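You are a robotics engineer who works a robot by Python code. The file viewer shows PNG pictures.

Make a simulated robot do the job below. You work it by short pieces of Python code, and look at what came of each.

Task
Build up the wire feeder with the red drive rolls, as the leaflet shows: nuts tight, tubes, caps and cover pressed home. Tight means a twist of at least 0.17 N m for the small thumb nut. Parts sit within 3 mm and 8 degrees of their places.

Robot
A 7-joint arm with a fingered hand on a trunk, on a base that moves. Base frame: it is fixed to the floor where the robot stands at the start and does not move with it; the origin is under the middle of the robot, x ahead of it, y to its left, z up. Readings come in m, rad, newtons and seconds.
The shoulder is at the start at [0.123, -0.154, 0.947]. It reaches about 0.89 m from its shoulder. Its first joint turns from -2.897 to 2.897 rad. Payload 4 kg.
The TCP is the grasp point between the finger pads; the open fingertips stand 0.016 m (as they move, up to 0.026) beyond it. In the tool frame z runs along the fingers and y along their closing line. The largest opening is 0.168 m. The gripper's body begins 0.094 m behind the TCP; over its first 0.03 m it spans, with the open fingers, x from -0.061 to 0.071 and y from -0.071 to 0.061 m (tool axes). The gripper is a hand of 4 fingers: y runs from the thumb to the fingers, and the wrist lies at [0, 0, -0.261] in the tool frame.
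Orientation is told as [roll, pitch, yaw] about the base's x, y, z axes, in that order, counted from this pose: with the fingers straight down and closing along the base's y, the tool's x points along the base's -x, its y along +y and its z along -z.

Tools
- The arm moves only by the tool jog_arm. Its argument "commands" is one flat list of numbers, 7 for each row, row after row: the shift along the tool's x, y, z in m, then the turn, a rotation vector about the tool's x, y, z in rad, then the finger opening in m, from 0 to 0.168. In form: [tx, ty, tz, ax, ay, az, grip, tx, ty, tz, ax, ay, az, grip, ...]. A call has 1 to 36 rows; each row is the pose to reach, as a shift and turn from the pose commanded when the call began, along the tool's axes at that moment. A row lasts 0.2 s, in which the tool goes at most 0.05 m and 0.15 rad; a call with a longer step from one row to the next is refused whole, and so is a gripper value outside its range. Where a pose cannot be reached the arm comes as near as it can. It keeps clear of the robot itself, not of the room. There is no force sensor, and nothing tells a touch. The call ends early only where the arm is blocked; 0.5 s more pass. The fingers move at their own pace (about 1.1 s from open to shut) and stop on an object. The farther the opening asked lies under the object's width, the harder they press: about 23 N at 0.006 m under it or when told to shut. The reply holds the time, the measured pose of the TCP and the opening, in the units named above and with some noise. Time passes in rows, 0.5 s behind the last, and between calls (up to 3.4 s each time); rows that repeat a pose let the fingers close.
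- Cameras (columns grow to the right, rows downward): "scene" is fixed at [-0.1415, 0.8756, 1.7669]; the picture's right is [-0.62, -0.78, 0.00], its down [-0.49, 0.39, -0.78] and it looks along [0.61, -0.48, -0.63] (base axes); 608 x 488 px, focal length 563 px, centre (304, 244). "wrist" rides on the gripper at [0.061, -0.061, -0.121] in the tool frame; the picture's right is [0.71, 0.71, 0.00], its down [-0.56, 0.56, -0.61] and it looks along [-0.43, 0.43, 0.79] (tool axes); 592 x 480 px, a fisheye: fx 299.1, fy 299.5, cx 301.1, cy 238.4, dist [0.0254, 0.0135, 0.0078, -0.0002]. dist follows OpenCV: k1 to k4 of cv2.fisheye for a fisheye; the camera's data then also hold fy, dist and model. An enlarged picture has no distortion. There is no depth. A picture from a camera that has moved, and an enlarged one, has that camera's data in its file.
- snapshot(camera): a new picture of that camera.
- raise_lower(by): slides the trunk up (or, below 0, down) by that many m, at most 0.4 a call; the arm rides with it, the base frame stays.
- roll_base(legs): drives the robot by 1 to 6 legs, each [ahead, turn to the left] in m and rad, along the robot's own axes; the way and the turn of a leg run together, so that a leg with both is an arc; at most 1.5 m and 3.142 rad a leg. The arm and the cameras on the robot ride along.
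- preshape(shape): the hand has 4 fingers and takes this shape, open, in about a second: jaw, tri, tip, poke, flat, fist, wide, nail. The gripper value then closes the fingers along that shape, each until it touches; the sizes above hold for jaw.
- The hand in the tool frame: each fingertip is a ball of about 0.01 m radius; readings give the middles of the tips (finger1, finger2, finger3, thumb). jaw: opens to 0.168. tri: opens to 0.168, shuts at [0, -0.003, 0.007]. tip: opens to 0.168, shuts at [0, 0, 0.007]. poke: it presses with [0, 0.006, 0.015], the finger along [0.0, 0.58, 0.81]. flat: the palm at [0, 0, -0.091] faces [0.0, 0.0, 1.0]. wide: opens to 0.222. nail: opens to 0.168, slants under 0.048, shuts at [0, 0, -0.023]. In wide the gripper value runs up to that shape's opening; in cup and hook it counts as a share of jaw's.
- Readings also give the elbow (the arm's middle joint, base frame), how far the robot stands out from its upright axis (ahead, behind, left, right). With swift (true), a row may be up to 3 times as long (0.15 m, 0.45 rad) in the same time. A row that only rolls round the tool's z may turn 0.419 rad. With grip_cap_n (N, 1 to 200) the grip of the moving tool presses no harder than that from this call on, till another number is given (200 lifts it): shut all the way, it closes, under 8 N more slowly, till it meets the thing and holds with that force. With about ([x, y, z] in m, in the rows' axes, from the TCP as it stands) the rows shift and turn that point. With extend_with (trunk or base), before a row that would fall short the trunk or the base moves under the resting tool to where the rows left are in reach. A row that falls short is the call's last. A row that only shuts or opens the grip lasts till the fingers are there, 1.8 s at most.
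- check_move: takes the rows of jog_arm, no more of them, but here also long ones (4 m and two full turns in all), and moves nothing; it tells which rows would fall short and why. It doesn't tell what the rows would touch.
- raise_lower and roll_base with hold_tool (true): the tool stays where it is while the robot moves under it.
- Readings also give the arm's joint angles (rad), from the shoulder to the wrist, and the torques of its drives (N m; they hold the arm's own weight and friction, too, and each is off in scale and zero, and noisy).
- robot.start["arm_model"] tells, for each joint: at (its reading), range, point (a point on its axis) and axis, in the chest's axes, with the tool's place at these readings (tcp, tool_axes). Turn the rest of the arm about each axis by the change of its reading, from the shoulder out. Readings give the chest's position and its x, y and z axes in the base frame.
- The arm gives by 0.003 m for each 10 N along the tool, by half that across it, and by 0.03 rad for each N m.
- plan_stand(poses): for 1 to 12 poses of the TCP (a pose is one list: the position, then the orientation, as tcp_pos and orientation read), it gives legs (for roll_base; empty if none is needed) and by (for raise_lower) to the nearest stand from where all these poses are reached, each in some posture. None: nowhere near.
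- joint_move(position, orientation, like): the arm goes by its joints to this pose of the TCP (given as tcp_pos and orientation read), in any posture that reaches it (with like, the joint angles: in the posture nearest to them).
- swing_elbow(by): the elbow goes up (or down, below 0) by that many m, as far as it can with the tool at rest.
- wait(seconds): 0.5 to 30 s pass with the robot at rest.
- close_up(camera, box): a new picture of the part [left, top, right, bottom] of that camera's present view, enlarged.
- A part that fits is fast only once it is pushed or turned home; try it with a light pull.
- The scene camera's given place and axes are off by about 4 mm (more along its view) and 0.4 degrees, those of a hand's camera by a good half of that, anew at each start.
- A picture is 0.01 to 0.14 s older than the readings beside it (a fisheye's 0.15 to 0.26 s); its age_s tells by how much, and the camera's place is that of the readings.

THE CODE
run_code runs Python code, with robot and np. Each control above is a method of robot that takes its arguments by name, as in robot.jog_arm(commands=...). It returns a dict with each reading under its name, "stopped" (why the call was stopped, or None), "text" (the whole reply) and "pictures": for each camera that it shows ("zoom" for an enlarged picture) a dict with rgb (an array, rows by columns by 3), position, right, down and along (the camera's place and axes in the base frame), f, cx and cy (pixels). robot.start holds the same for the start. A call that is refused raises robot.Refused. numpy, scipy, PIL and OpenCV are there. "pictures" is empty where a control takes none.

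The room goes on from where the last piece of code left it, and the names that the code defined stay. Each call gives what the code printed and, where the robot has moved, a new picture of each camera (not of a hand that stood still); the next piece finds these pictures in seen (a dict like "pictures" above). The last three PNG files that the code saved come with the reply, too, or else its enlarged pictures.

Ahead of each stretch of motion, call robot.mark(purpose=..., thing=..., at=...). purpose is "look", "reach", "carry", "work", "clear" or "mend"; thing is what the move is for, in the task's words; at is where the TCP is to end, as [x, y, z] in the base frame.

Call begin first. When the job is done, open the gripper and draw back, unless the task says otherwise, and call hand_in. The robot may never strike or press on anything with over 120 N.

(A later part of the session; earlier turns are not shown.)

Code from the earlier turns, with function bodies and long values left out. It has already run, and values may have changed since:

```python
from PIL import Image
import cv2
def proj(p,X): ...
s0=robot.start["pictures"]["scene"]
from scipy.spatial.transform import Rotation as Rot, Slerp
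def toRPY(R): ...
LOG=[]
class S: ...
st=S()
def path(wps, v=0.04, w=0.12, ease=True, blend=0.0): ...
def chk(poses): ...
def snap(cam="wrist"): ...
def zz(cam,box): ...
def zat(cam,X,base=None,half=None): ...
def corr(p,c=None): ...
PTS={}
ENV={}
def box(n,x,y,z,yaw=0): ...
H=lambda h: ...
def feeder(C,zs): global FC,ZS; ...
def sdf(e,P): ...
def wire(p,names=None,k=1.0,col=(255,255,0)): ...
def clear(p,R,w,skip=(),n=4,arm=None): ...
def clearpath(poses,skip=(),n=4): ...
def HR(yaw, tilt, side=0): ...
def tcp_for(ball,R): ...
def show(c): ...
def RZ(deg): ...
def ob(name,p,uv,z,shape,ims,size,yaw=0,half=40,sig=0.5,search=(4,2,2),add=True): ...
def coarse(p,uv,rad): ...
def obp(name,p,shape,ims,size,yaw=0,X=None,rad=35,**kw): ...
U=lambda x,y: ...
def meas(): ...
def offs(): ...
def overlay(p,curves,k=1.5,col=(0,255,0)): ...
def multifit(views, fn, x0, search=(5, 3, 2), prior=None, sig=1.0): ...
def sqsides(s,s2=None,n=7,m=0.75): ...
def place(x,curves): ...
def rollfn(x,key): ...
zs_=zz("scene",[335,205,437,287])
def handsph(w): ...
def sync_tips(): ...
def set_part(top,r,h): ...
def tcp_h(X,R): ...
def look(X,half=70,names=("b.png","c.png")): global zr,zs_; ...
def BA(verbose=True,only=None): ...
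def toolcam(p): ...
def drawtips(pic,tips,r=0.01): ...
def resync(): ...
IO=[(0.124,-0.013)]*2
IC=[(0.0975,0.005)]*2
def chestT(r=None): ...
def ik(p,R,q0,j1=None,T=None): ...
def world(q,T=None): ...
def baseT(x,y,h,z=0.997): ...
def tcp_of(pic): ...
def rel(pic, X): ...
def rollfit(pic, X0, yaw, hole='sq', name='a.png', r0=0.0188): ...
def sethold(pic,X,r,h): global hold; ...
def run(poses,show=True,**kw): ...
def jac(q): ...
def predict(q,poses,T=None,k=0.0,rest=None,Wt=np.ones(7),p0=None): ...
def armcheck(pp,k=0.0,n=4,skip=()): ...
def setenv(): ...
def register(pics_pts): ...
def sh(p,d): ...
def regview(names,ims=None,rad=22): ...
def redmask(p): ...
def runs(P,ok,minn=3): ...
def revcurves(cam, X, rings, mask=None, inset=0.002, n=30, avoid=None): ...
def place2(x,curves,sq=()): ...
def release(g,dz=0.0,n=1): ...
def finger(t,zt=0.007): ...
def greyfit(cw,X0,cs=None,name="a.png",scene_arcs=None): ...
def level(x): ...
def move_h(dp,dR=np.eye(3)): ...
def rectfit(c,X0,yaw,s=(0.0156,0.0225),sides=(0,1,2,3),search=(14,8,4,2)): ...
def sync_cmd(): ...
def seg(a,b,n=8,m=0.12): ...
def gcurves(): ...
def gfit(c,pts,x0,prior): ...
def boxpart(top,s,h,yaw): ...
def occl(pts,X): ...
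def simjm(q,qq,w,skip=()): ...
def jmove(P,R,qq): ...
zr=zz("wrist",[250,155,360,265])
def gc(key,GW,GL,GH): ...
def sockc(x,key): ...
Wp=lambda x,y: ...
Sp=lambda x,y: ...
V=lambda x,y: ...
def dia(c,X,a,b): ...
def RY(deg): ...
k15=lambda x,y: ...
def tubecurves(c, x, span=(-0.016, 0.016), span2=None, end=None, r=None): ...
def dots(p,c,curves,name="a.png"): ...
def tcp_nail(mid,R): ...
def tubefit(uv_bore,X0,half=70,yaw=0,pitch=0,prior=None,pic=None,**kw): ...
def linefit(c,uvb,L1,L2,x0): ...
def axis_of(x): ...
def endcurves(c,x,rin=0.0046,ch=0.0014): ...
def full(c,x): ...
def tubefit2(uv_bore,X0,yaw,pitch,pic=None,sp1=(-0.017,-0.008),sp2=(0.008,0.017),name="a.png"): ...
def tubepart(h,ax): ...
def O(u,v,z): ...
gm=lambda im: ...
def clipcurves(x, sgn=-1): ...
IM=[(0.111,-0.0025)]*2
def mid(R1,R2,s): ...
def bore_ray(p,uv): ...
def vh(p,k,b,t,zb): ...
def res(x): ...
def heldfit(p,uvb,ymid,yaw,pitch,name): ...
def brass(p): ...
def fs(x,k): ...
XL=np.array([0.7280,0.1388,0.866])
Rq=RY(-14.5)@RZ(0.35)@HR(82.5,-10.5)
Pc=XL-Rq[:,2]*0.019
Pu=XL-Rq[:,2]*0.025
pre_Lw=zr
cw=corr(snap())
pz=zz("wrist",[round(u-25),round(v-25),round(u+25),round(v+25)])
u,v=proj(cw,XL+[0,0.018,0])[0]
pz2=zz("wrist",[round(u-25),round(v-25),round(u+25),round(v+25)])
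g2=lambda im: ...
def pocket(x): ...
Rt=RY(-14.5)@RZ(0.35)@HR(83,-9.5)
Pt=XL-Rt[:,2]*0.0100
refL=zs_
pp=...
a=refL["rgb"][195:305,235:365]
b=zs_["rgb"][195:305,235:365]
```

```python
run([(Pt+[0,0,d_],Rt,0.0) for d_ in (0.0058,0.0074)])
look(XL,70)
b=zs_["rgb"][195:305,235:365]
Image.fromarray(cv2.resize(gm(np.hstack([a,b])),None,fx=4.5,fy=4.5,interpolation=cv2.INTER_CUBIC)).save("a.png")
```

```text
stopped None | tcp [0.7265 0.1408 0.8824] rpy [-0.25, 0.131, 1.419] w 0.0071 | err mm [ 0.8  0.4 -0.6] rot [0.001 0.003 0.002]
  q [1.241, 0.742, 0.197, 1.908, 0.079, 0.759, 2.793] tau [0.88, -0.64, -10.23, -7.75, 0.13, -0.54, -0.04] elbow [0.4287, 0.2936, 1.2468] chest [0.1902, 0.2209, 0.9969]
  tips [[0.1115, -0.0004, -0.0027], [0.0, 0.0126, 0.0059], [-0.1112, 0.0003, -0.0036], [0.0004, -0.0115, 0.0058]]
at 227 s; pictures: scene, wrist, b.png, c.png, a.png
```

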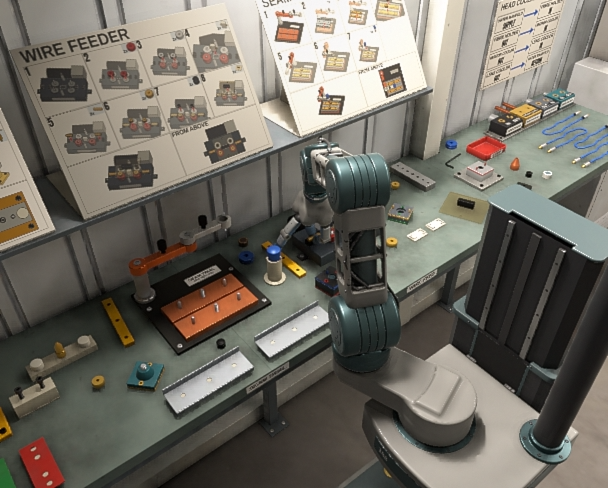

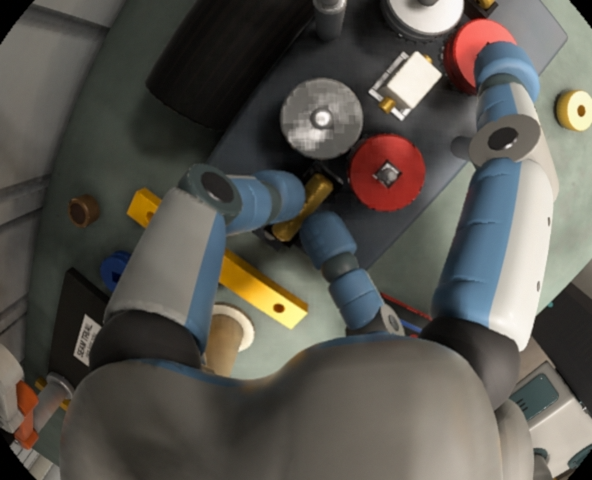

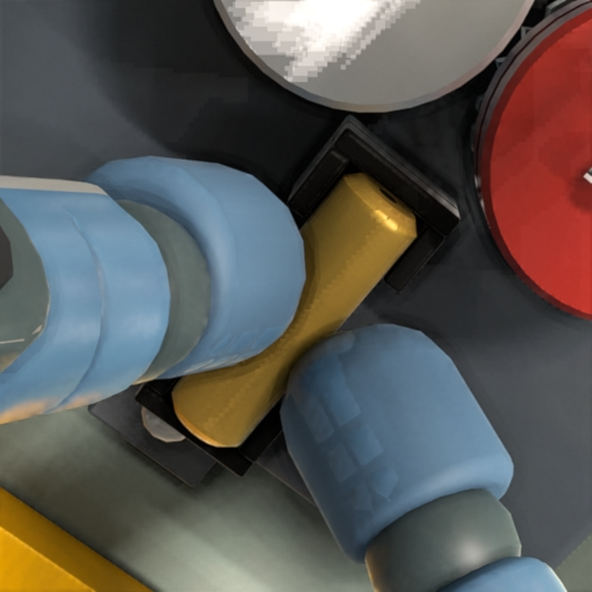

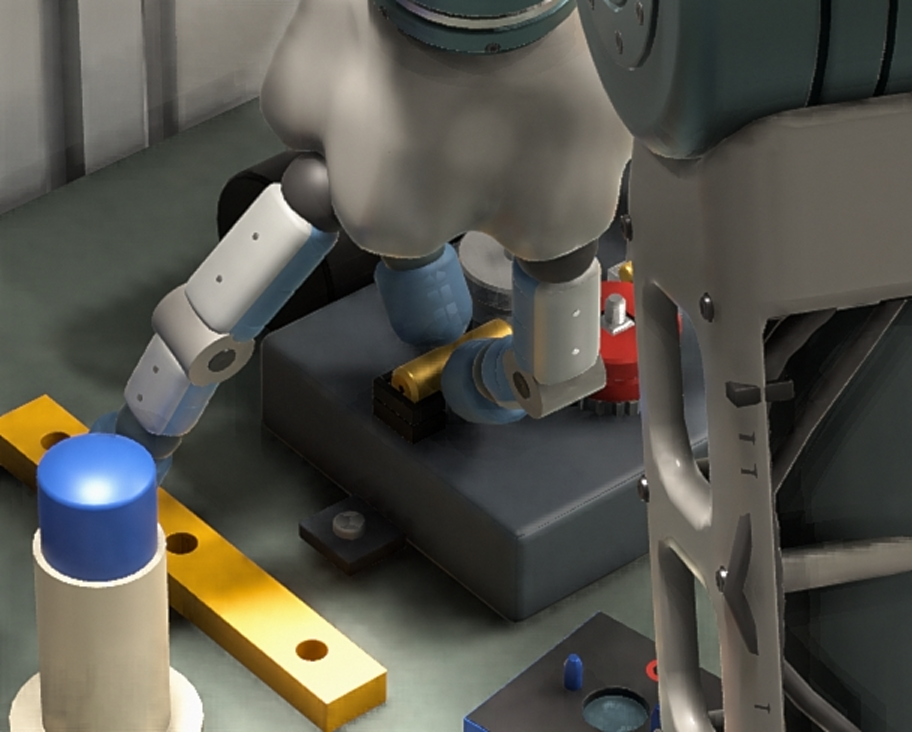

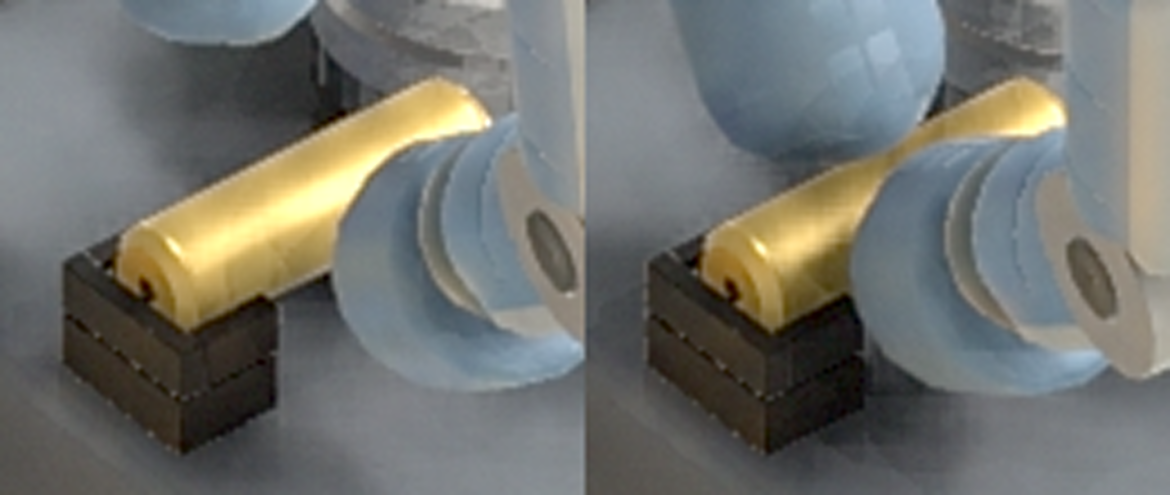

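```python
for k in ["nutD","nutC","teal","tealc","beige","beige2","ang1","ang1f","ang2","ang2f","shelf","guide","guideb","postF","pinF","rollD1","D1","P1","gbar","cap1","cap2"]: print(k,ENV[k])
st.part=None; st.held=0
def stroke_pose(D,psi,zb,lean=8.0): 
    R=RY(-lean)@HR(psi,0); return tcp_for([D[0],D[1],zb],R),R
for nm in ("D1","D2"):
    D=PTS[nm]
    for psi in range(60,390,10):
        o=[]
        for idl,w in ((IC,0.022),(IO,0.033)):
            st.idle=idl; p,R=stroke_pose(D,psi,0.887); o.append(show([c for c in clear(p,R,w,(nm,"shelf"),2)]))
        print(nm,psi,o)
print(show(clear(p,R,0.02,(),30)))
```

```text
nutD ('cyl', array([0.6691, 0.7519, 0.828 ]), array([0.0125, 0.009 ]), 0)
nutC ('cyl', array([ 0.806 , -0.247 ,  0.8285]), array([0.0125, 0.008 ]), 0)
teal ('box', array([0.632 , 0.671 , 0.8245]), array([0.03 , 0.03 , 0.004]), np.float64(0.7330382858376184))
tealc ('cyl', array([0.63  , 0.671 , 0.8405]), array([0.018, 0.02 ]), 0)
beige ('box', array([0.715 , 0.869 , 0.8455]), array([0.02 , 0.041, 0.025]), 0)
beige2 ('box', array([0.7825, 0.789 , 0.8455]), array([0.0175, 0.071 , 0.025 ]), 0)
ang1 ('box', array([0.544 , 0.3495, 0.822 ]), array([0.029 , 0.0915, 0.0015]), 0)
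ang1f ('box', array([0.572 , 0.3495, 0.828 ]), array([0.002 , 0.0915, 0.0075]), 0)
ang2 ('box', array([0.544, 0.573, 0.822]), array([0.029 , 0.092 , 0.0015]), 0)
ang2f ('box', array([0.572, 0.573, 0.828]), array([0.002 , 0.092 , 0.0075]), 0)
shelf ('box', array([0.8275, 0.522 , 1.1635]), array([0.1025, 0.778 , 0.0065]), 0)
guide ('box', array([0.7285, 0.0566, 0.868 ]), array([0.008 , 0.011 , 0.0144]), np.float64(0.0))
guideb ('box', array([0.7285, 0.0566, 0.8659]), array([0.003 , 0.0175, 0.0033]), np.float64(0.0))
postF ('cyl', array([0.6805, 0.0566, 0.8757]), array([0.0065, 0.022 ]), 0)
pinF ('cyl', array([0.6805, 0.0566, 0.8812]), array([0.0036, 0.0275]), 0)
rollD1 ('cyl', array([0.7083, 0.0963, 0.866 ]), array([0.02 , 0.008]), 0)
D1 ('cyl', array([0.708 , 0.0966, 0.8682]), array([0.005 , 0.0145]), 0)
P1 ('cyl', array([0.749 , 0.0966, 0.8691]), array([0.005 , 0.0154]), 0)
gbar ('box', array([ 0.8125, -0.3265,  0.8285]), array([0.0775, 0.0215, 0.0105]), 0)
cap1 ('cyl', array([0.603 , 0.504 , 0.8285]), array([0.0105, 0.008 ]), 0)
cap2 ('cyl', array([ 0.591 , -0.624 ,  0.8285]), array([0.0105, 0.008 ]), 0)
D1 60 ['rollD1/f2 0.2 rollP1/thumb 5.4', 'rollD1/f2 1.7 guide/thumb 4.5']
D1 70 ['rollD1/f2 0.0 P1/thumb 4.4', 'rollD1/f2 1.5 P1/thumb 2.1']
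D1 80 ['rollD1/f2 -0.1 P1/thumb 2.3', 'P1/thumb -0.7 rollD1/f2 1.4']
D1 90 ['rollD1/f2 -0.2 P1/thumb 1.5', 'P1/thumb -1.7 rollD1/f2 1.3']
D1 100 ['rollD1/f2 -0.1 P1/thumb 2.2', 'P1/thumb -0.9 rollD1/f2 1.3']
D1 110 ['rollD1/f2 0.0 P2/idle1 3.0', 'rollD1/f2 1.5 P1/thumb 1.9']
D1 120 ['rollD1/f2 0.2 P2/idle1 1.4', 'rollD1/f2 1.7 postF/f2 3.7']
D1 130 ['rollD1/f2 0.5 postF/f2 0.7', 'postF/f2 -1.6 pinF/f2 0.9']
D1 140 ['pinF/f2 -5.5 postF/f2 -3.0', 'pinF/f2 -6.8 postF/f2 -5.5']
D1 150 ['pinF/f2 -8.7 postF/f2 -3.4', 'pinF/f2 -9.5 postF/f2 -5.9']
D1 160 ['pinF/f2 -4.1 postF/f2 -0.9', 'pinF/f2 -5.0 postF/f2 -3.0']
D1 170 ['rollD1/f2 2.2 pinF/f2 2.8', 'postF/f2 1.9 pinF/f2 2.9']
D1 180 ['guide/f2 2.5 rollD1/f2 2.7', 'guide/f2 2.1 rollD1/f2 4.3']
D1 190 ['guide/f2 -0.6 rollD1/thumb 2.2', 'guide/f2 -1.8 rollD1/thumb 3.8']
D1 200 ['guide/f2 -2.2 rollD1/thumb 1.8', 'guide/f2 -4.0 rollD1/thumb 3.3']
D1 210 ['guide/f2 -1.7 rollD1/thumb 1.3', 'guide/f2 -3.4 rollD1/thumb 2.8']
D1 220 ['guide/f2 0.4 rollD1/thumb 0.9', 'guide/f2 -1.7 rollD1/thumb 2.4']
D1 230 ['rollD1/thumb 0.5 guide/f2 3.1', 'guide/f2 0.9 rollD1/thumb 2.0']
D1 240 ['rollD1/thumb 0.2 rollP1/f2 5.4', 'rollD1/thumb 1.7 guide/f2 4.5']
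D1 250 ['rollD1/thumb 0.0 P1/f2 4.4', 'rollD1/thumb 1.5 P1/f2 2.1']
D1 260 ['rollD1/thumb -0.1 P1/f2 2.3', 'P1/f2 -0.7 rollD1/thumb 1.4']
D1 270 ['rollD1/thumb -0.2 P1/f2 1.5', 'P1/f2 -1.7 rollD1/thumb 1.3']
D1 280 ['rollD1/thumb -0.1 P1/f2 2.2', 'P1/f2 -0.9 rollD1/thumb 1.3']
D1 290 ['rollD1/thumb 0.0 P2/idle3 3.0', 'rollD1/thumb 1.5 P1/f2 1.9']
D1 300 ['rollD1/thumb 0.2 P2/idle3 1.4', 'rollD1/thumb 1.7 postF/thumb 3.7']
D1 310 ['rollD1/thumb 0.5 postF/thumb 0.7', 'postF/thumb -1.6 pinF/thumb 0.9']
D1 320 ['pinF/thumb -5.5 postF/thumb -3.0', 'pinF/thumb -6.8 postF/thumb -5.5']
D1 330 ['pinF/thumb -8.7 postF/thumb -3.4', 'pinF/thumb -9.5 postF/thumb -5.9']
D1 340 ['pinF/thumb -4.1 postF/thumb -0.9', 'pinF/thumb -5.0 postF/thumb -3.0']
D1 350 ['rollD1/thumb 2.2 pinF/thumb 2.8', 'postF/thumb 1.9 pinF/thumb 2.9']
D1 360 ['guide/thumb 2.5 rollD1/thumb 2.7', 'guide/thumb 2.1 rollD1/thumb 4.3']
D1 370 ['guide/thumb -0.6 rollD1/f2 2.2', 'guide/thumb -1.8 rollD1/f2 3.8']
D1 380 ['guide/thumb -2.2 rollD1/f2 1.8', 'guide/thumb -4.0 rollD1/f2 3.3']
D2 60 ['rollD2/f2 0.2 P1/idle3 1.5', 'rollD2/f2 1.7 postF/f2 3.9']
D2 70 ['rollD2/f2 0.0 P1/idle3 2.5', 'rollD2/f2 1.5 P2/thumb 1.7']
D2 80 ['rollD2/f2 -0.1 P2/thumb 1.8', 'P2/thumb -1.1 rollD2/f2 1.3']
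D2 90 ['rollD2/f2 -0.2 P2/thumb 1.0', 'P2/thumb -2.1 rollD2/f2 1.3']
D2 100 ['rollD2/f2 -0.1 P2/thumb 1.8', 'P2/thumb -1.2 rollD2/f2 1.3']
D2 110 ['rollD2/f2 0.0 P2/thumb 3.9', 'rollD2/f2 1.4 P2/thumb 1.6']
D2 120 ['rollD2/f2 0.2 rollP2/thumb 5.8', 'rollD2/f2 1.6 guide/thumb 4.7']
D2 130 ['rollD2/f2 0.5 guide/thumb 3.4', 'guide/thumb 1.2 rollD2/f2 1.9']
D2 140 ['guide/thumb 0.7 rollD2/f2 0.9', 'guide/thumb -1.6 rollD2/f2 2.3']
D2 150 ['guide/thumb -1.5 rollD2/f2 1.3', 'guide/thumb -3.4 rollD2/f2 2.7']
D2 160 ['guide/thumb -2.3 rollD2/f2 1.7', 'guide/thumb -4.1 rollD2/f2 3.2']
D2 170 ['guide/thumb -0.9 rollD2/f2 2.2', 'guide/thumb -2.2 rollD2/f2 3.7']
D2 180 ['guide/thumb 2.1 rollD2/f2 2.7', 'guide/thumb 1.6 rollD2/f2 4.2']
D2 190 ['rollD2/thumb 2.3 pinF/thumb 3.3', 'postF/thumb 2.6 pinF/thumb 3.3']
D2 200 ['pinF/thumb -3.5 postF/thumb -0.4', 'pinF/thumb -4.6 postF/thumb -2.5']
D2 210 ['pinF/thumb -8.1 postF/thumb -3.0', 'pinF/thumb -9.5 postF/thumb -5.2']
D2 220 ['pinF/thumb -5.3 postF/thumb -2.6', 'pinF/thumb -7.0 postF/thumb -5.3']
D2 230 ['rollD2/thumb 0.5 postF/thumb 0.9', 'postF/thumb -1.3 pinF/thumb 0.9']
D2 240 ['rollD2/thumb 0.2 P1/idle1 1.5', 'rollD2/thumb 1.7 postF/thumb 3.9']
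D2 250 ['rollD2/thumb 0.0 P1/idle1 2.5', 'rollD2/thumb 1.5 P2/f2 1.7']
D2 260 ['rollD2/thumb -0.1 P2/f2 1.8', 'P2/f2 -1.1 rollD2/thumb 1.3']
D2 270 ['rollD2/thumb -0.2 P2/f2 1.0', 'P2/f2 -2.1 rollD2/thumb 1.3']
D2 280 ['rollD2/thumb -0.1 P2/f2 1.8', 'P2/f2 -1.2 rollD2/thumb 1.3']
D2 290 ['rollD2/thumb 0.0 P2/f2 3.9', 'rollD2/thumb 1.4 P2/f2 1.6']
D2 300 ['rollD2/thumb 0.2 rollP2/f2 5.8', 'rollD2/thumb 1.6 guide/f2 4.7']
D2 310 ['rollD2/thumb 0.5 guide/f2 3.4', 'guide/f2 1.2 rollD2/thumb 1.9']
D2 320 ['guide/f2 0.7 rollD2/thumb 0.9', 'guide/f2 -1.6 rollD2/thumb 2.3']
D2 330 ['guide/f2 -1.5 rollD2/thumb 1.3', 'guide/f2 -3.4 rollD2/thumb 2.7']
D2 340 ['guide/f2 -2.3 rollD2/thumb 1.7', 'guide/f2 -4.1 rollD2/thumb 3.2']
D2 350 ['guide/f2 -0.9 rollD2/thumb 2.2', 'guide/f2 -2.2 rollD2/thumb 3.7']
D2 360 ['guide/f2 2.1 rollD2/thumb 2.7', 'guide/f2 1.6 rollD2/thumb 4.2']
D2 370 ['rollD2/f2 2.3 pinF/f2 3.3', 'postF/f2 2.6 pinF/f2 3.3']
D2 380 ['pinF/f2 -3.5 postF/f2 -0.4', 'pinF/f2 -4.6 postF/f2 -2.5']
pinF/f2 -3.1 postF/f2 0.2 rollD2/f2 1.7 D2/f2 5.0 tubeR/thumb 6.7 shelf/wrist 7.2 guide/f2 9.8 clipi2/thumb 11.1 leaf0/wrist 12.0 rollP2/thumb 13.6 gD2/f2 17.3 guideb/f2 19.2 socket/f2 19.7 block/f2 21.6 P2/thumb 22.9 gP2/thumb 25.0 rollD1/f2 26.4 clipo2/thumb 26.5 pinB/idle3 29.8 motor/idle3 33.7 postB/idle3 34.7 gD1/f2 35.6 D1/f2 37.8 nutA/idle1 44.4 rollP1/f2 44.4 leaf1/wrist 46.6 gearbox/idle3 50.0 gP1/f2 50.4 bench/f2 55.9 P1/f2 57.0
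at 227 s; pictures: none, as the robot has not moved
```

```python
import inspect
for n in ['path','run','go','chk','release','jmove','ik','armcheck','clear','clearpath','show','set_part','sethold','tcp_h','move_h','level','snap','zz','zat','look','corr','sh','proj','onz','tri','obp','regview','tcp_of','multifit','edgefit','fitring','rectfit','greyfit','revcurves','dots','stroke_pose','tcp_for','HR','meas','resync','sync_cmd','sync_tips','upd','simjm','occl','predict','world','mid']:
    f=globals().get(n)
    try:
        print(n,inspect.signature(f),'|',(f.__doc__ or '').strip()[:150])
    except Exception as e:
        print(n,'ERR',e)
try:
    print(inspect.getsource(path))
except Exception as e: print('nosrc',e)
print(st.p,st.g,toRPY(st.R))
print([k for k in ENV] if isinstance(ENV,dict) else [e[0] if isinstance(e,(list,tuple)) else e for e in ENV])
```

```text
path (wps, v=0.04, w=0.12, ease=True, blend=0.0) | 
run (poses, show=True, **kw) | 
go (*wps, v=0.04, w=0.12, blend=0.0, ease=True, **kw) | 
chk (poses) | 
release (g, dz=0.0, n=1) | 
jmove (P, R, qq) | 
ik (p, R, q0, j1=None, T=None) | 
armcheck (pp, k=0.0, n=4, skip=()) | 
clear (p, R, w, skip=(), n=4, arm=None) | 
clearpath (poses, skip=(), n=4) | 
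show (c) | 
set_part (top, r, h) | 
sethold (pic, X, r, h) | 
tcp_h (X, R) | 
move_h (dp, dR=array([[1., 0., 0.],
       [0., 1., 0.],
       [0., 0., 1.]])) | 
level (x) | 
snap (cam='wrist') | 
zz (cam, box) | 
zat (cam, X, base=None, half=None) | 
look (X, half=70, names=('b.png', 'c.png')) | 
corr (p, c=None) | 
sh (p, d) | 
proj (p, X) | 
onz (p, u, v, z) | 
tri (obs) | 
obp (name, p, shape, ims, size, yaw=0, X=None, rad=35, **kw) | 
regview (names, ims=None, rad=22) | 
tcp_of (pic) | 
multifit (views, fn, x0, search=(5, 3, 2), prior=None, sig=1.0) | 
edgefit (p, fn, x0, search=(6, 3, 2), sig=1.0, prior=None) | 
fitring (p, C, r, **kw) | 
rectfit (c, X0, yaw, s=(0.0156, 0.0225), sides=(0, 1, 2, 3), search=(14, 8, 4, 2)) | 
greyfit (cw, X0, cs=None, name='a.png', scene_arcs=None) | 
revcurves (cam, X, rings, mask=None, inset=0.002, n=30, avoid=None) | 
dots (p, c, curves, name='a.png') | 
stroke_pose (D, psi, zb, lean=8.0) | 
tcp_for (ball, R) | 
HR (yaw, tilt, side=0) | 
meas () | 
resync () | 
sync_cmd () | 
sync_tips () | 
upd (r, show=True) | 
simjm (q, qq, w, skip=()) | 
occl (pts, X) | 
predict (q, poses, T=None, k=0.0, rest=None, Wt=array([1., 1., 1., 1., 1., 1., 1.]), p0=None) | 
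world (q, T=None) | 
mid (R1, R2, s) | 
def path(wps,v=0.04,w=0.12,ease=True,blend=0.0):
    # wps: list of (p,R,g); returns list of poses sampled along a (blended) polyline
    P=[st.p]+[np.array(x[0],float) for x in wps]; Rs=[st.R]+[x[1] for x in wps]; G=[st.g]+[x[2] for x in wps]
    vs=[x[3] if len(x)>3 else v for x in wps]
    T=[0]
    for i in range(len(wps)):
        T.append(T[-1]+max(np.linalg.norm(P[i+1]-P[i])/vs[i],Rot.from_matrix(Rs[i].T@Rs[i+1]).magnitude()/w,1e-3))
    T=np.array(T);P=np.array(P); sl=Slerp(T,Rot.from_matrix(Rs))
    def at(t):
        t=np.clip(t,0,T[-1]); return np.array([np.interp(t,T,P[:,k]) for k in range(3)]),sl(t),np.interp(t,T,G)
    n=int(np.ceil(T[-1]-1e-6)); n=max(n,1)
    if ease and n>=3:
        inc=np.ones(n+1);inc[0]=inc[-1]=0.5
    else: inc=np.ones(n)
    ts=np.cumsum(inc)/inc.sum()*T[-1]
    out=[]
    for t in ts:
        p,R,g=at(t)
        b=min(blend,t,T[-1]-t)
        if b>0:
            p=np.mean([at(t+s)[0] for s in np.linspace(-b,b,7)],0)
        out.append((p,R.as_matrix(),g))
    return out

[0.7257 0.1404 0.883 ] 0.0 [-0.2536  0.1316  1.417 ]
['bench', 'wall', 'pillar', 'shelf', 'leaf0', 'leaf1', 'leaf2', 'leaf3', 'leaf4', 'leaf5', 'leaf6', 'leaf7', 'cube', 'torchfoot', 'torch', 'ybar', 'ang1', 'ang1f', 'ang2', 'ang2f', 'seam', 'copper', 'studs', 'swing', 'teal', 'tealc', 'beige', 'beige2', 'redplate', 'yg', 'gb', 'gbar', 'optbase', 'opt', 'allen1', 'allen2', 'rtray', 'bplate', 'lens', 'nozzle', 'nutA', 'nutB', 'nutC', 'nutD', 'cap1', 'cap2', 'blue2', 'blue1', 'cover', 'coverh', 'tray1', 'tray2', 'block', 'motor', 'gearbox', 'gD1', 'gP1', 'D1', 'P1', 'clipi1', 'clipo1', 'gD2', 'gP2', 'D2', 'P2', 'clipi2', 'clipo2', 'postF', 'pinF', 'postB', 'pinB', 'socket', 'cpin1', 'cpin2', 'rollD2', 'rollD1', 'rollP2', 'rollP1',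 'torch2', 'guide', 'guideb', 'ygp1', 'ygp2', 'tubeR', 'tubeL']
at 227 s; pictures: none, as the robot has not moved
```

```python
from PIL import Image
s=snap('scene'); w=snap('wrist')
Image.fromarray(s['rgb']).resize((1216,976),Image.LANCZOS).save('a.png')
Image.fromarray(w['rgb']).resize((1184,960),Image.LANCZOS).save('b.png')
print(IO,IM,IC)
for k in ['nutD','nutC','cap1','cap2','teal','tealc','beige','beige2','torch','torch2','torchfoot','cube']: print(k,ENV[k])
```

```text
[(0.124, -0.013), (0.124, -0.013)] [(0.111, -0.0025), (0.111, -0.0025)] [(0.0975, 0.005), (0.0975, 0.005)]
nutD ('cyl', array([0.6691, 0.7519, 0.828 ]), array([0.0125, 0.009 ]), 0)
nutC ('cyl', array([ 0.806 , -0.247 ,  0.8285]), array([0.0125, 0.008 ]), 0)
cap1 ('cyl', array([0.603 , 0.504 , 0.8285]), array([0.0105, 0.008 ]), 0)
cap2 ('cyl', array([ 0.591 , -0.624 ,  0.8285]), array([0.0105, 0.008 ]), 0)
teal ('box', array([0.632 , 0.671 , 0.8245]), array([0.03 , 0.03 , 0.004]), np.float64(0.7330382858376184))
tealc ('cyl', array([0.63  , 0.671 , 0.8405]), array([0.018, 0.02 ]), 0)
beige ('box', array([0.715 , 0.869 , 0.8455]), array([0.02 , 0.041, 0.025]), 0)
beige2 ('box', array([0.7825, 0.789 , 0.8455]), array([0.0175, 0.071 , 0.025 ]), 0)
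torch ('cyl', array([0.7098, 0.2807, 0.8493]), array([0.018, 0.03 ]), 0)
torch2 ('cyl', array([0.7098, 0.2807, 0.8673]), array([0.016, 0.048]), 0)
torchfoot ('cyl', array([0.7098, 0.2807, 0.8213]), array([0.027, 0.002]), 0)
cube ('box', array([0.5998, 0.1886, 0.8345]), array([0.028 , 0.028 , 0.0165]), np.float64(0.22689280275926285))
at 227 s; pictures: a.png, b.png
```

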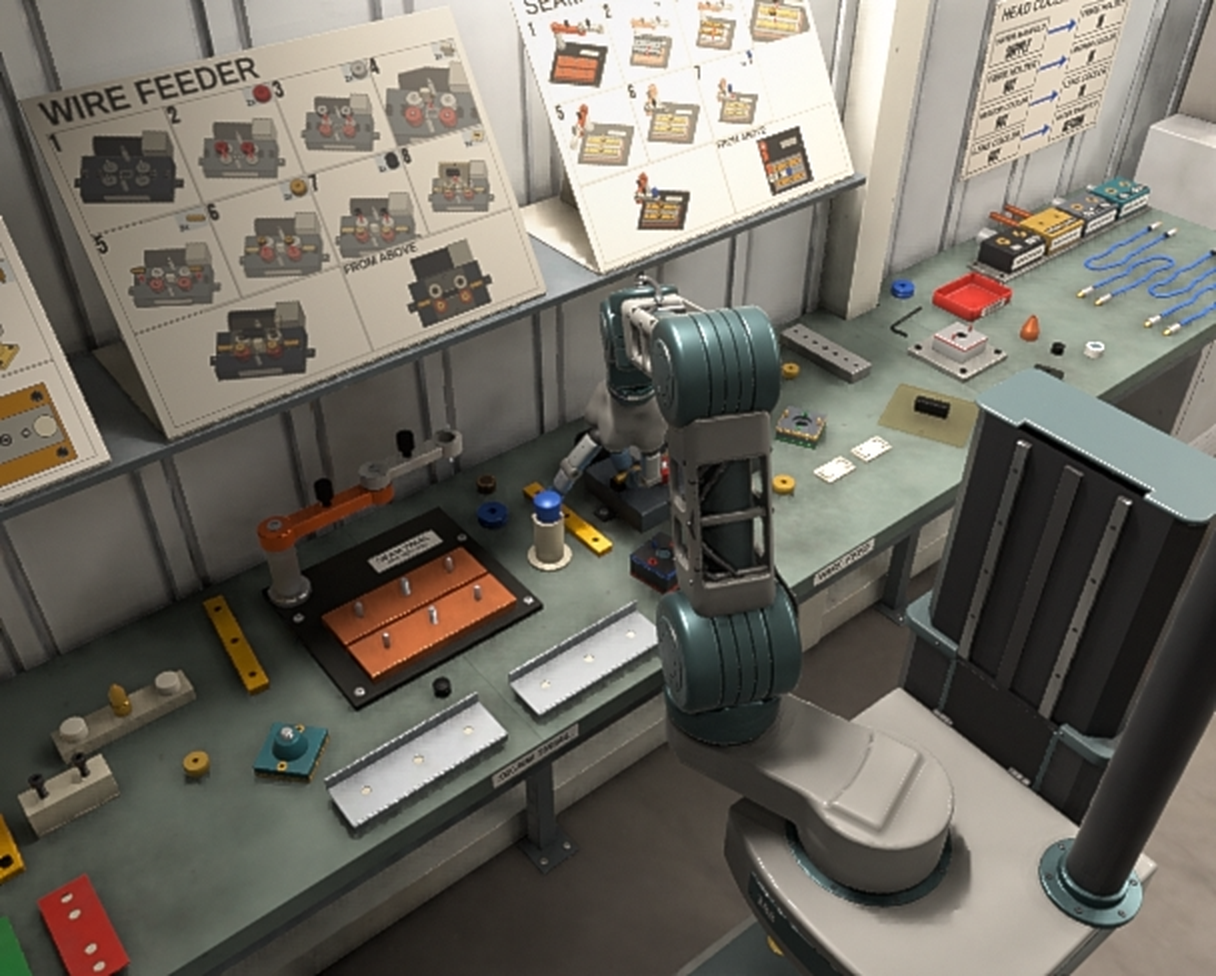

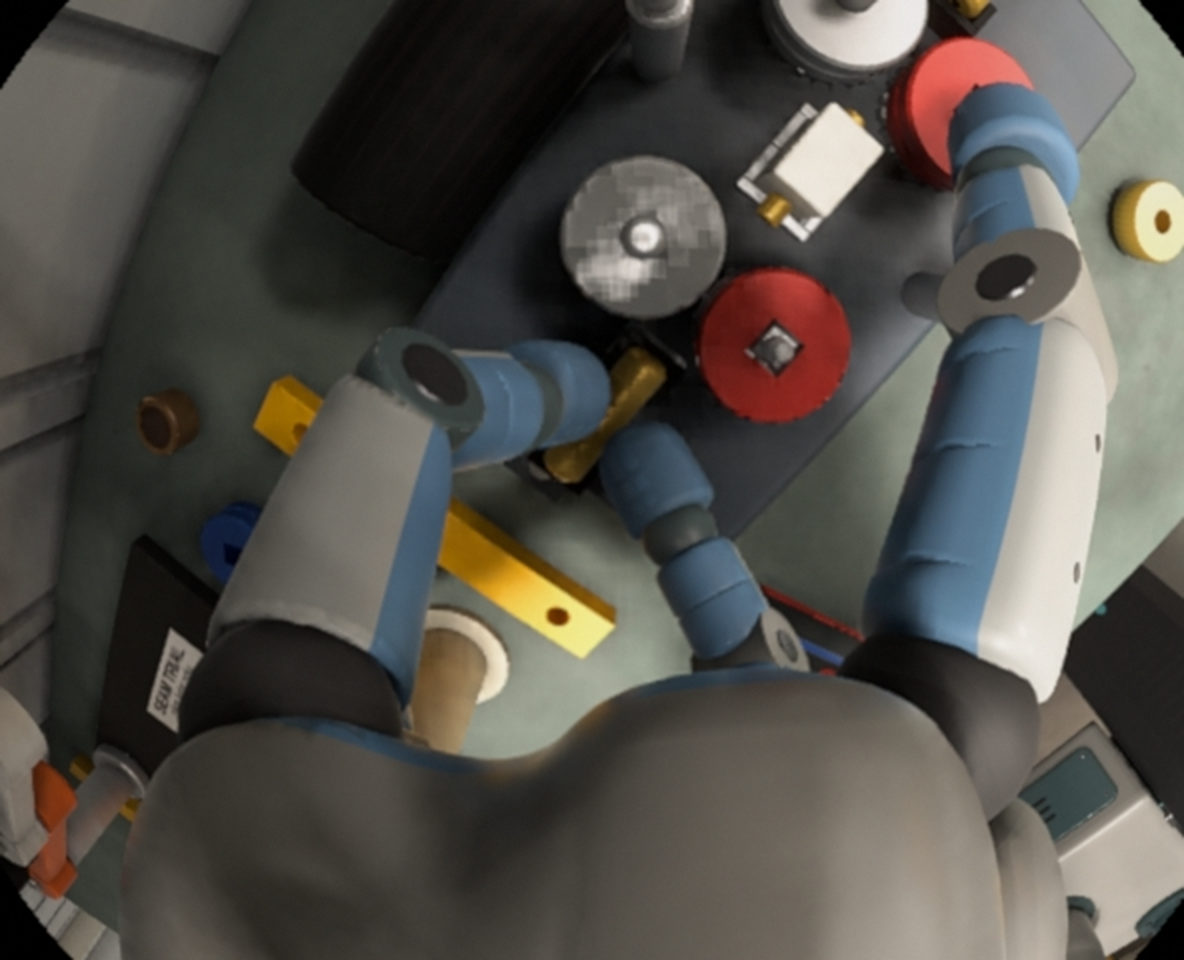

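```python
z=zat('scene',[0.669,0.752,0.83],corr(s0)); Image.fromarray(cv2.resize(z['rgb'],None,fx=1.5,fy=1.5,interpolation=cv2.INTER_CUBIC)).save('a.png')
print(st.last.keys())
```

```text
dict_keys(['stopped', 'text', 'clock', 'tcp_pos', 'orientation', 'width', 'shape', 'fingertips', 'joint angles', 'joint torques', 'elbow', "joints allow a turn about the tool's z of", 'trunk travel left (down, up)', 'robot x, y, heading', 'stands out', 'chest position', 'chest axes', 'pictures'])
at 227 s; pictures: a.png
```

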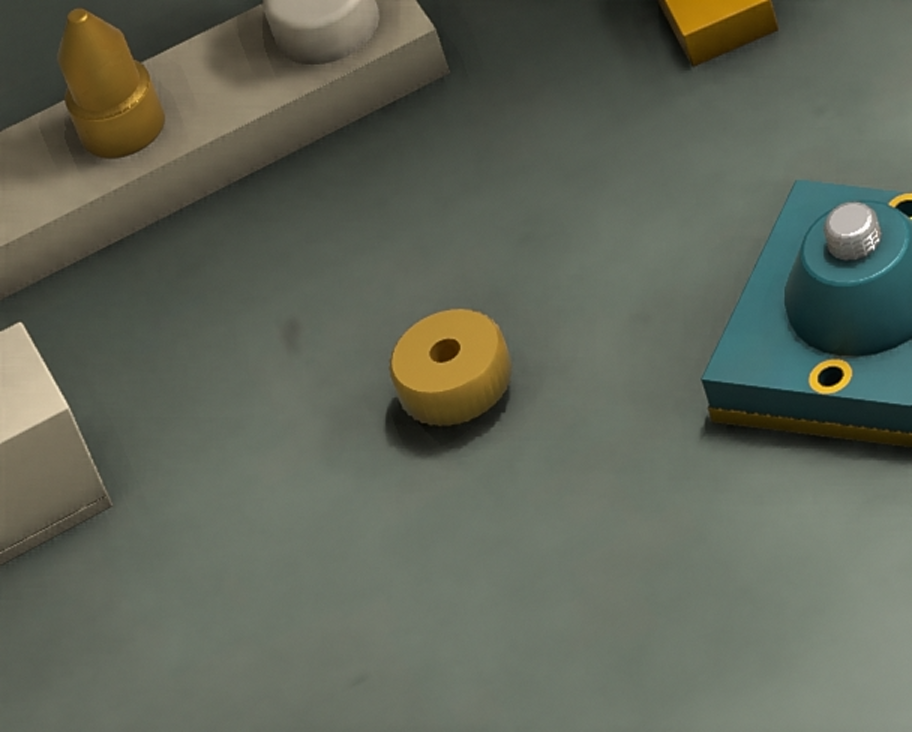

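```python
a=zz('scene',[95,80,175,145]); b=zz('scene',[160,65,260,140]); c=zz('scene',[95,115,265,200])
Image.fromarray(cv2.resize(a['rgb'],None,fx=1.8,fy=1.8,interpolation=cv2.INTER_CUBIC)).save('a.png')
Image.fromarray(cv2.resize(b['rgb'],None,fx=1.8,fy=1.8,interpolation=cv2.INTER_CUBIC)).save('b.png')
Image.fromarray(cv2.resize(c['rgb'],None,fx=1.8,fy=1.8,interpolation=cv2.INTER_CUBIC)).save('c.png')
```

```text
at 227 s; pictures: a.png, b.png, c.png
```

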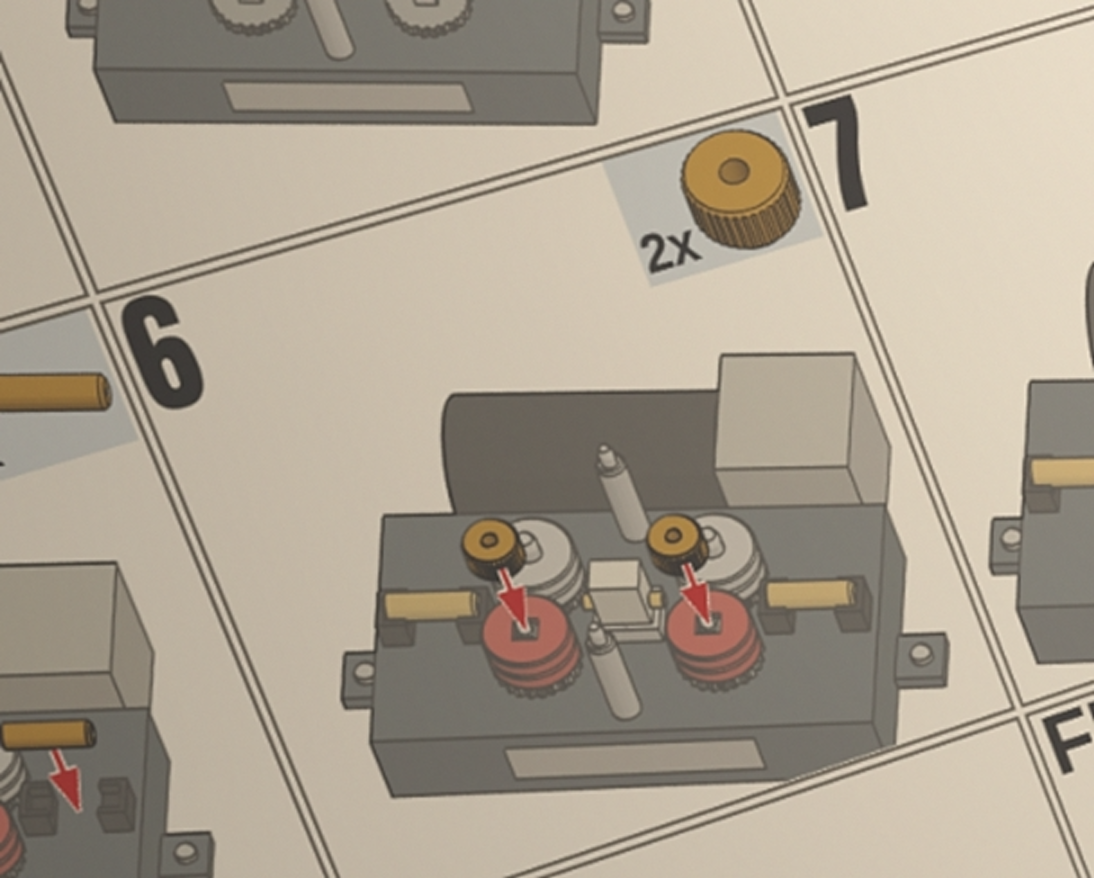

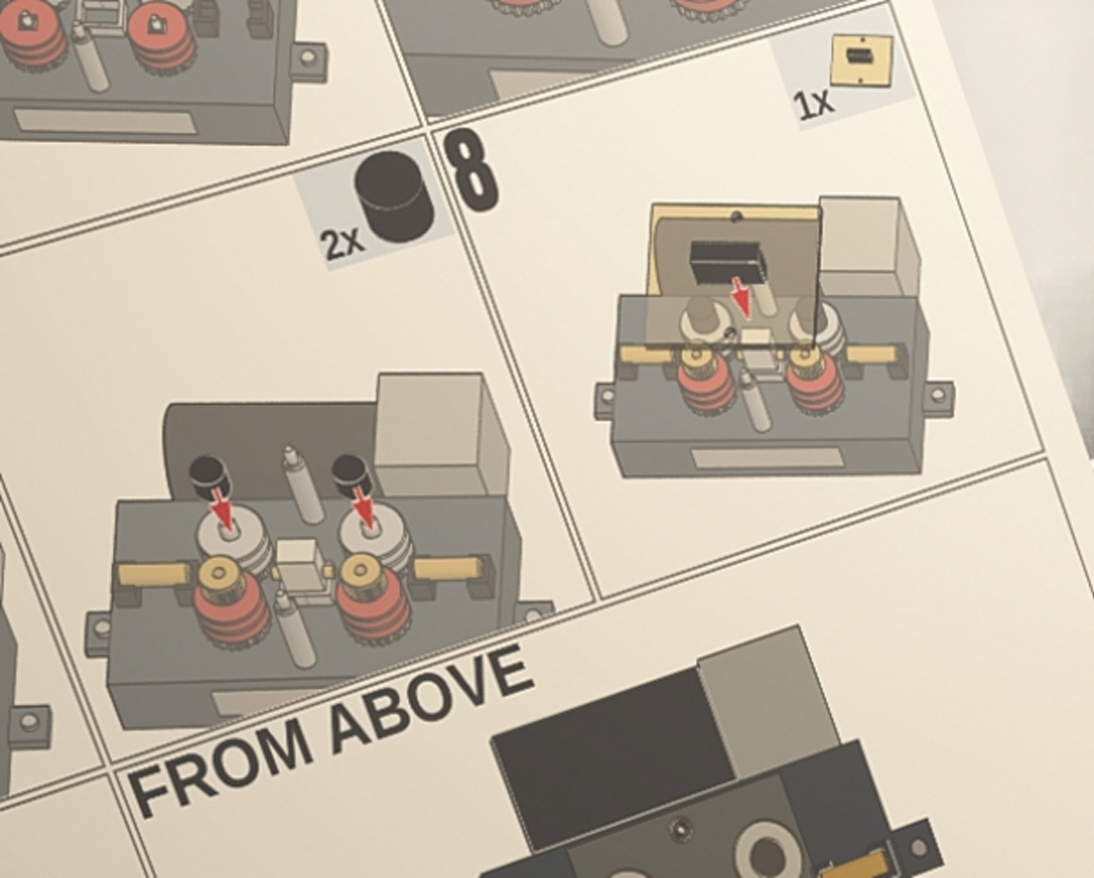

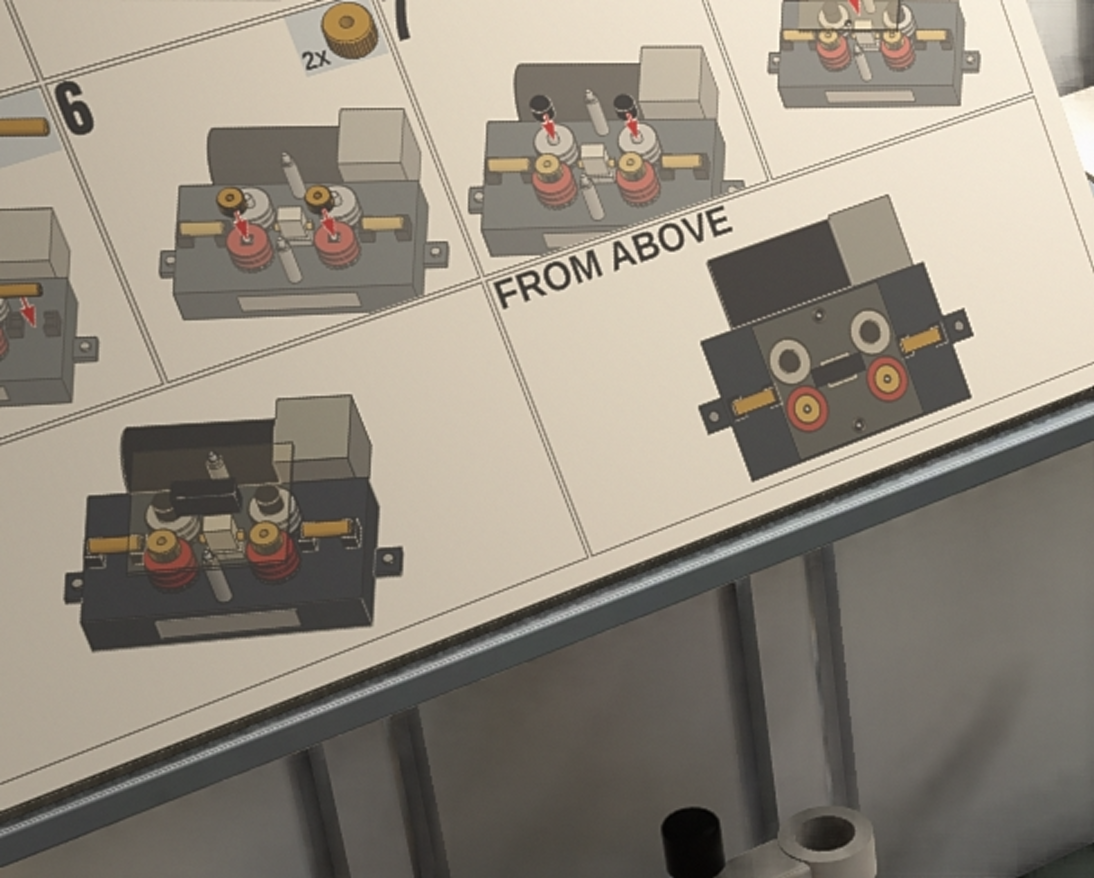

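```python
cs=corr(z)
ND=np.array([0.6691,0.7519,0.837])
st.part=None; st.tip=None
print('pick scan')
for psi in range(120,280,10):
    R=HR(psi,-6); p=tcp_for([ND[0],ND[1],0.8335],R)
    st.idle=IO; a=clear(p,R,0.042,skip=('nutD','bench'),n=2)
    st.idle=IM; b=clear(p,R,0.025,skip=('nutD',),n=2)
    q,e=ik(p,R,np.array([0.4,0.9,0.2,1.3,0.08,0.9,1.0]))
    print(psi,show(a),'|',show(b),np.round(q,2),round(e,4))
D1=PTS['D1'];D2=PTS['D2']
print('stroke scan D1, closed')
st.idle=IC
for psi in range(100,200,10):
    out=[]
    for s in (-4,0,4):
        # side lean s toward +tool y ; lean about the closing line from the shelf rule
        cy=np.cos(np.radians(psi+90)); cx=np.cos(np.radians(psi))
        ss=s*np.sign(cy)
        lam=(-8-ss*cy)/cx if abs(cx)>0.3 else None
        if lam is None: continue
        wv=np.radians(lam)*np.array([cx,np.sin(np.radians(psi)),0])+np.radians(ss)*np.array([cy,np.sin(np.radians(psi+90)),0])
        R=Rot.from_rotvec(np.cross([0,0,1],wv)).as_matrix()@HR(psi,0); p=tcp_for([D1[0],D1[1],0.889],R)
        out.append("s%d l%.0f %s"%(s,lam,show(clear(p,R,0.024,skip=('D1','rollD1'),n=2))))
    print(psi,' | '.join(out))
print([np.round(l['joint torques'][6],2) for l in LOG[-40:]])
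```

```text
pick scan
120 teal/f2 10.3 redplate/idle3 17.9 | bench/idle3 1.7 teal/f2 15.4 [0.59 0.1  1.01 0.72 0.67 1.41 2.81] 0.0
130 teal/f2 6.8 beige/thumb 18.7 | bench/idle3 1.7 teal/f2 12.7 [0.45 0.3  1.02 0.7  0.65 1.4  2.61] 0.0
140 teal/f2 5.7 beige/thumb 11.9 | bench/idle3 1.7 teal/f2 11.9 [0.35 0.43 1.01 0.71 0.57 1.38 2.48] 0.0
150 teal/f2 6.7 beige/thumb 6.9 | bench/idle3 1.7 beige2/idle1 6.8 [0.3  0.51 0.97 0.79 0.44 1.33 2.41] 0.0
160 beige2/idle1 -5.3 beige/thumb 5.7 | beige2/idle1 -10.4 bench/idle3 1.7 [0.3  0.54 0.92 0.87 0.33 1.29 2.32] 0.0
170 beige2/idle1 -14.4 tealc/f2 9.0 | beige2/idle1 -23.9 bench/idle3 1.7 [0.3  0.55 0.89 0.93 0.26 1.25 2.21] 0.0
180 beige2/idle1 -14.4 tealc/f2 14.8 | beige2/idle1 -24.0 bench/idle3 1.7 [0.31 0.56 0.86 0.98 0.19 1.22 2.08] 0.0
190 beige2/idle1 -14.4 teal/f2 20.4 | beige2/idle1 -23.9 bench/idle3 1.7 [0.32 0.56 0.84 1.02 0.14 1.19 1.95] 0.0
200 beige2/idle1 -14.4 teal/f2 26.0 | beige2/idle1 -19.0 bench/idle3 1.7 [0.33 0.56 0.82 1.05 0.08 1.17 1.81] 0.0
210 beige2/idle1 -14.4 ang2f/idle3 15.2 | beige2/idle1 -11.0 bench/idle3 1.7 [0.34 0.56 0.81 1.07 0.03 1.16 1.67] 0.0
220 beige2/idle1 -8.6 ang2f/idle3 -2.3 | teal/idle3 -0.8 beige2/idle1 -0.1 [ 0.36  0.56  0.8   1.09 -0.01  1.15  1.53] 0.0
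230 beige/idle1 -2.6 ang2f/idle3 4.9 | beige/idle1 -10.7 teal/idle3 -7.5 [ 0.38  0.55  0.79  1.1  -0.06  1.15  1.39] 0.0
240 beige/idle1 -14.4 tealc/idle3 -3.4 | beige/idle1 -23.9 tealc/idle3 -13.2 [ 0.4   0.54  0.79  1.1  -0.11  1.15  1.24] 0.0
250 beige/idle1 -14.4 tealc/idle3 -2.4 | beige/idle1 -23.9 tealc/idle3 -11.8 [ 0.42  0.53  0.8   1.09 -0.15  1.17  1.1 ] 0.0
260 beige/idle1 -7.4 teal/idle3 6.6 | teal/idle3 -6.0 beige/idle1 -5.5 [ 0.44  0.51  0.81  1.07 -0.2   1.18  0.96] 0.0
270 beige/idle1 13.4 beige2/f2 19.3 | bench/idle3 1.7 teal/idle3 6.8 [ 0.47  0.49  0.82  1.05 -0.24  1.2   0.83] 0.0
stroke scan D1, closed
100 
110 s-4 l12 P1/thumb 4.0 rollP1/thumb 5.8 | s0 l23 P1/thumb 3.2 block/idle3 3.3 | s4 l34 block/idle3 -5.5 rollP1/thumb 2.0
120 s-4 l9 rollP1/thumb 6.1 postF/f2 6.2 | s0 l16 rollP1/thumb 4.2 block/idle3 6.4 | s4 l23 block/idle3 -0.6 rollP1/thumb 2.4
130 s-4 l8 postF/f2 1.7 pinF/f2 2.6 | s0 l12 postF/f2 2.6 pinF/f2 5.5 | s4 l17 postF/f2 3.6 rollP1/thumb 3.8
140 s-4 l7 pinF/f2 -4.6 postF/f2 -1.3 | s0 l10 pinF/f2 -1.2 postF/f2 -0.5 | s4 l14 postF/f2 0.3 pinF/f2 1.8
150 s-4 l7 pinF/f2 -7.6 postF/f2 -2.3 | s0 l9 pinF/f2 -4.4 postF/f2 -1.3 | s4 l12 pinF/f2 -1.2 postF/f2 -0.7
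160 s-4 l7 pinF/f2 -4.0 postF/f2 -0.6 | s0 l9 pinF/f2 -2.4 postF/f2 0.5 | s4 l10 pinF/f2 -0.0 postF/f2 0.8
170 s-4 l7 pinF/f2 3.0 postF/f2 3.7 | s0 l8 pinF/f2 3.5 postF/f2 4.1 | s4 l9 postF/f2 4.3 pinF/f2 4.7
180 s-4 l8 guide/f2 2.2 shelf/wrist 7.6 | s0 l8 guide/f2 3.3 shelf/wrist 7.6 | s4 l8 guide/f2 4.5 shelf/wrist 7.6
190 s-4 l7 guide/f2 1.3 shelf/wrist 7.6 | s0 l8 guide/f2 -0.1 shelf/wrist 7.6 | s4 l9 guide/f2 -1.4 shelf/wrist 7.6
[np.float64(0.02), np.float64(-0.06), np.float64(-0.01), np.float64(-0.03), np.float64(-0.06), np.float64(-0.08), np.float64(0.01), np.float64(0.04), np.float64(-0.06), np.float64(-0.06), np.float64(-0.05), np.float64(-0.02), np.float64(0.01), np.float64(0.05), np.float64(0.09), np.float64(0.0), np.float64(-0.03), np.float64(0.0), np.float64(-0.06), np.float64(0.03), np.float64(-0.04), np.float64(0.03), np.float64(-0.06), np.float64(0.02), np.float64(-0.03), np.float64(-0.03), np.float64(-0.07), np.float64(-0.06), np.float64(-0.02), np.float64(0.05), np.float64(-0.05), np.float64(-0.08), np.float64(-0.03), np.float64(-0.02), np.float64(-0.02), np.float64(-0.05), np.float64(0.04), np.float64(0.0), np.float64(-0.03), np.float64(-0.04)]
at 227 s; pictures: none, as the robot has not moved
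```

```python
st.idle=IO; st.held=0; st.part=None
Rp=HR(139,-6); Pp=tcp_for([ND[0],ND[1],0.8335],Rp)
Rm=RY(-12)@HR(100,0)
wp=[(st.p+[-0.002,-0.002,0.012],st.R,0.022,0.012),(st.p+[-0.02,-0.006,0.055],st.R,0.03,0.025),(np.array([0.655,0.22,0.975]),Rm,0.036,0.045),(np.array([0.64,0.62,0.95]),Rp,0.038,0.048),(Pp+[0,-0.02,0.075],Rp,0.038,0.04),(Pp+[0,0,0.028],Rp,0.038,0.025)]
pp=[(st.p,st.R,0.02)]
g_=st.g; st.g=0.02
pp+=path(wp,blend=0.8); st.g=g_
print(len(pp)); print(clearpath(pp,skip=('tubeL',),n=6)); qs=armcheck(pp,skip=('tubeL',)); chk(pp)
```

```text
22
[(-0.8, 'torch2', 'idle3', 3), (4.9, 'torch', 'idle3', 0), (5.1, 'clipo1', 'f2', 0), (5.9, 'block', 'f2', 0), (7.7, 'clipi1', 'f2', 0), (10.0, 'rollP1', 'thumb', 0)]
end q [ 0.67 -0.01  0.93  0.76  0.73  1.41  2.46] j5 at [0.5744 0.7581 1.1346] torch2/idle3 1.6 torch/idle3 4.9 clipo1/f2 5.1 block/f2 5.9
22 rows: would fall short: row 20 (row 20: the arm can't take that pose from this posture; short by 0.019 m and 0.017 rad; another posture of the arm reaches the last pose; with extend_with the robot looks for a place from which the rows are in reach)
fingertips at the last pose, as now bent (base frame): [[0.753, 0.68, 0.883], [0.661, 0.743, 0.863], [0.585, 0.825, 0.86], [0.677, 0.76, 0.863]]
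at 227 s; pictures: scene, wrist
```

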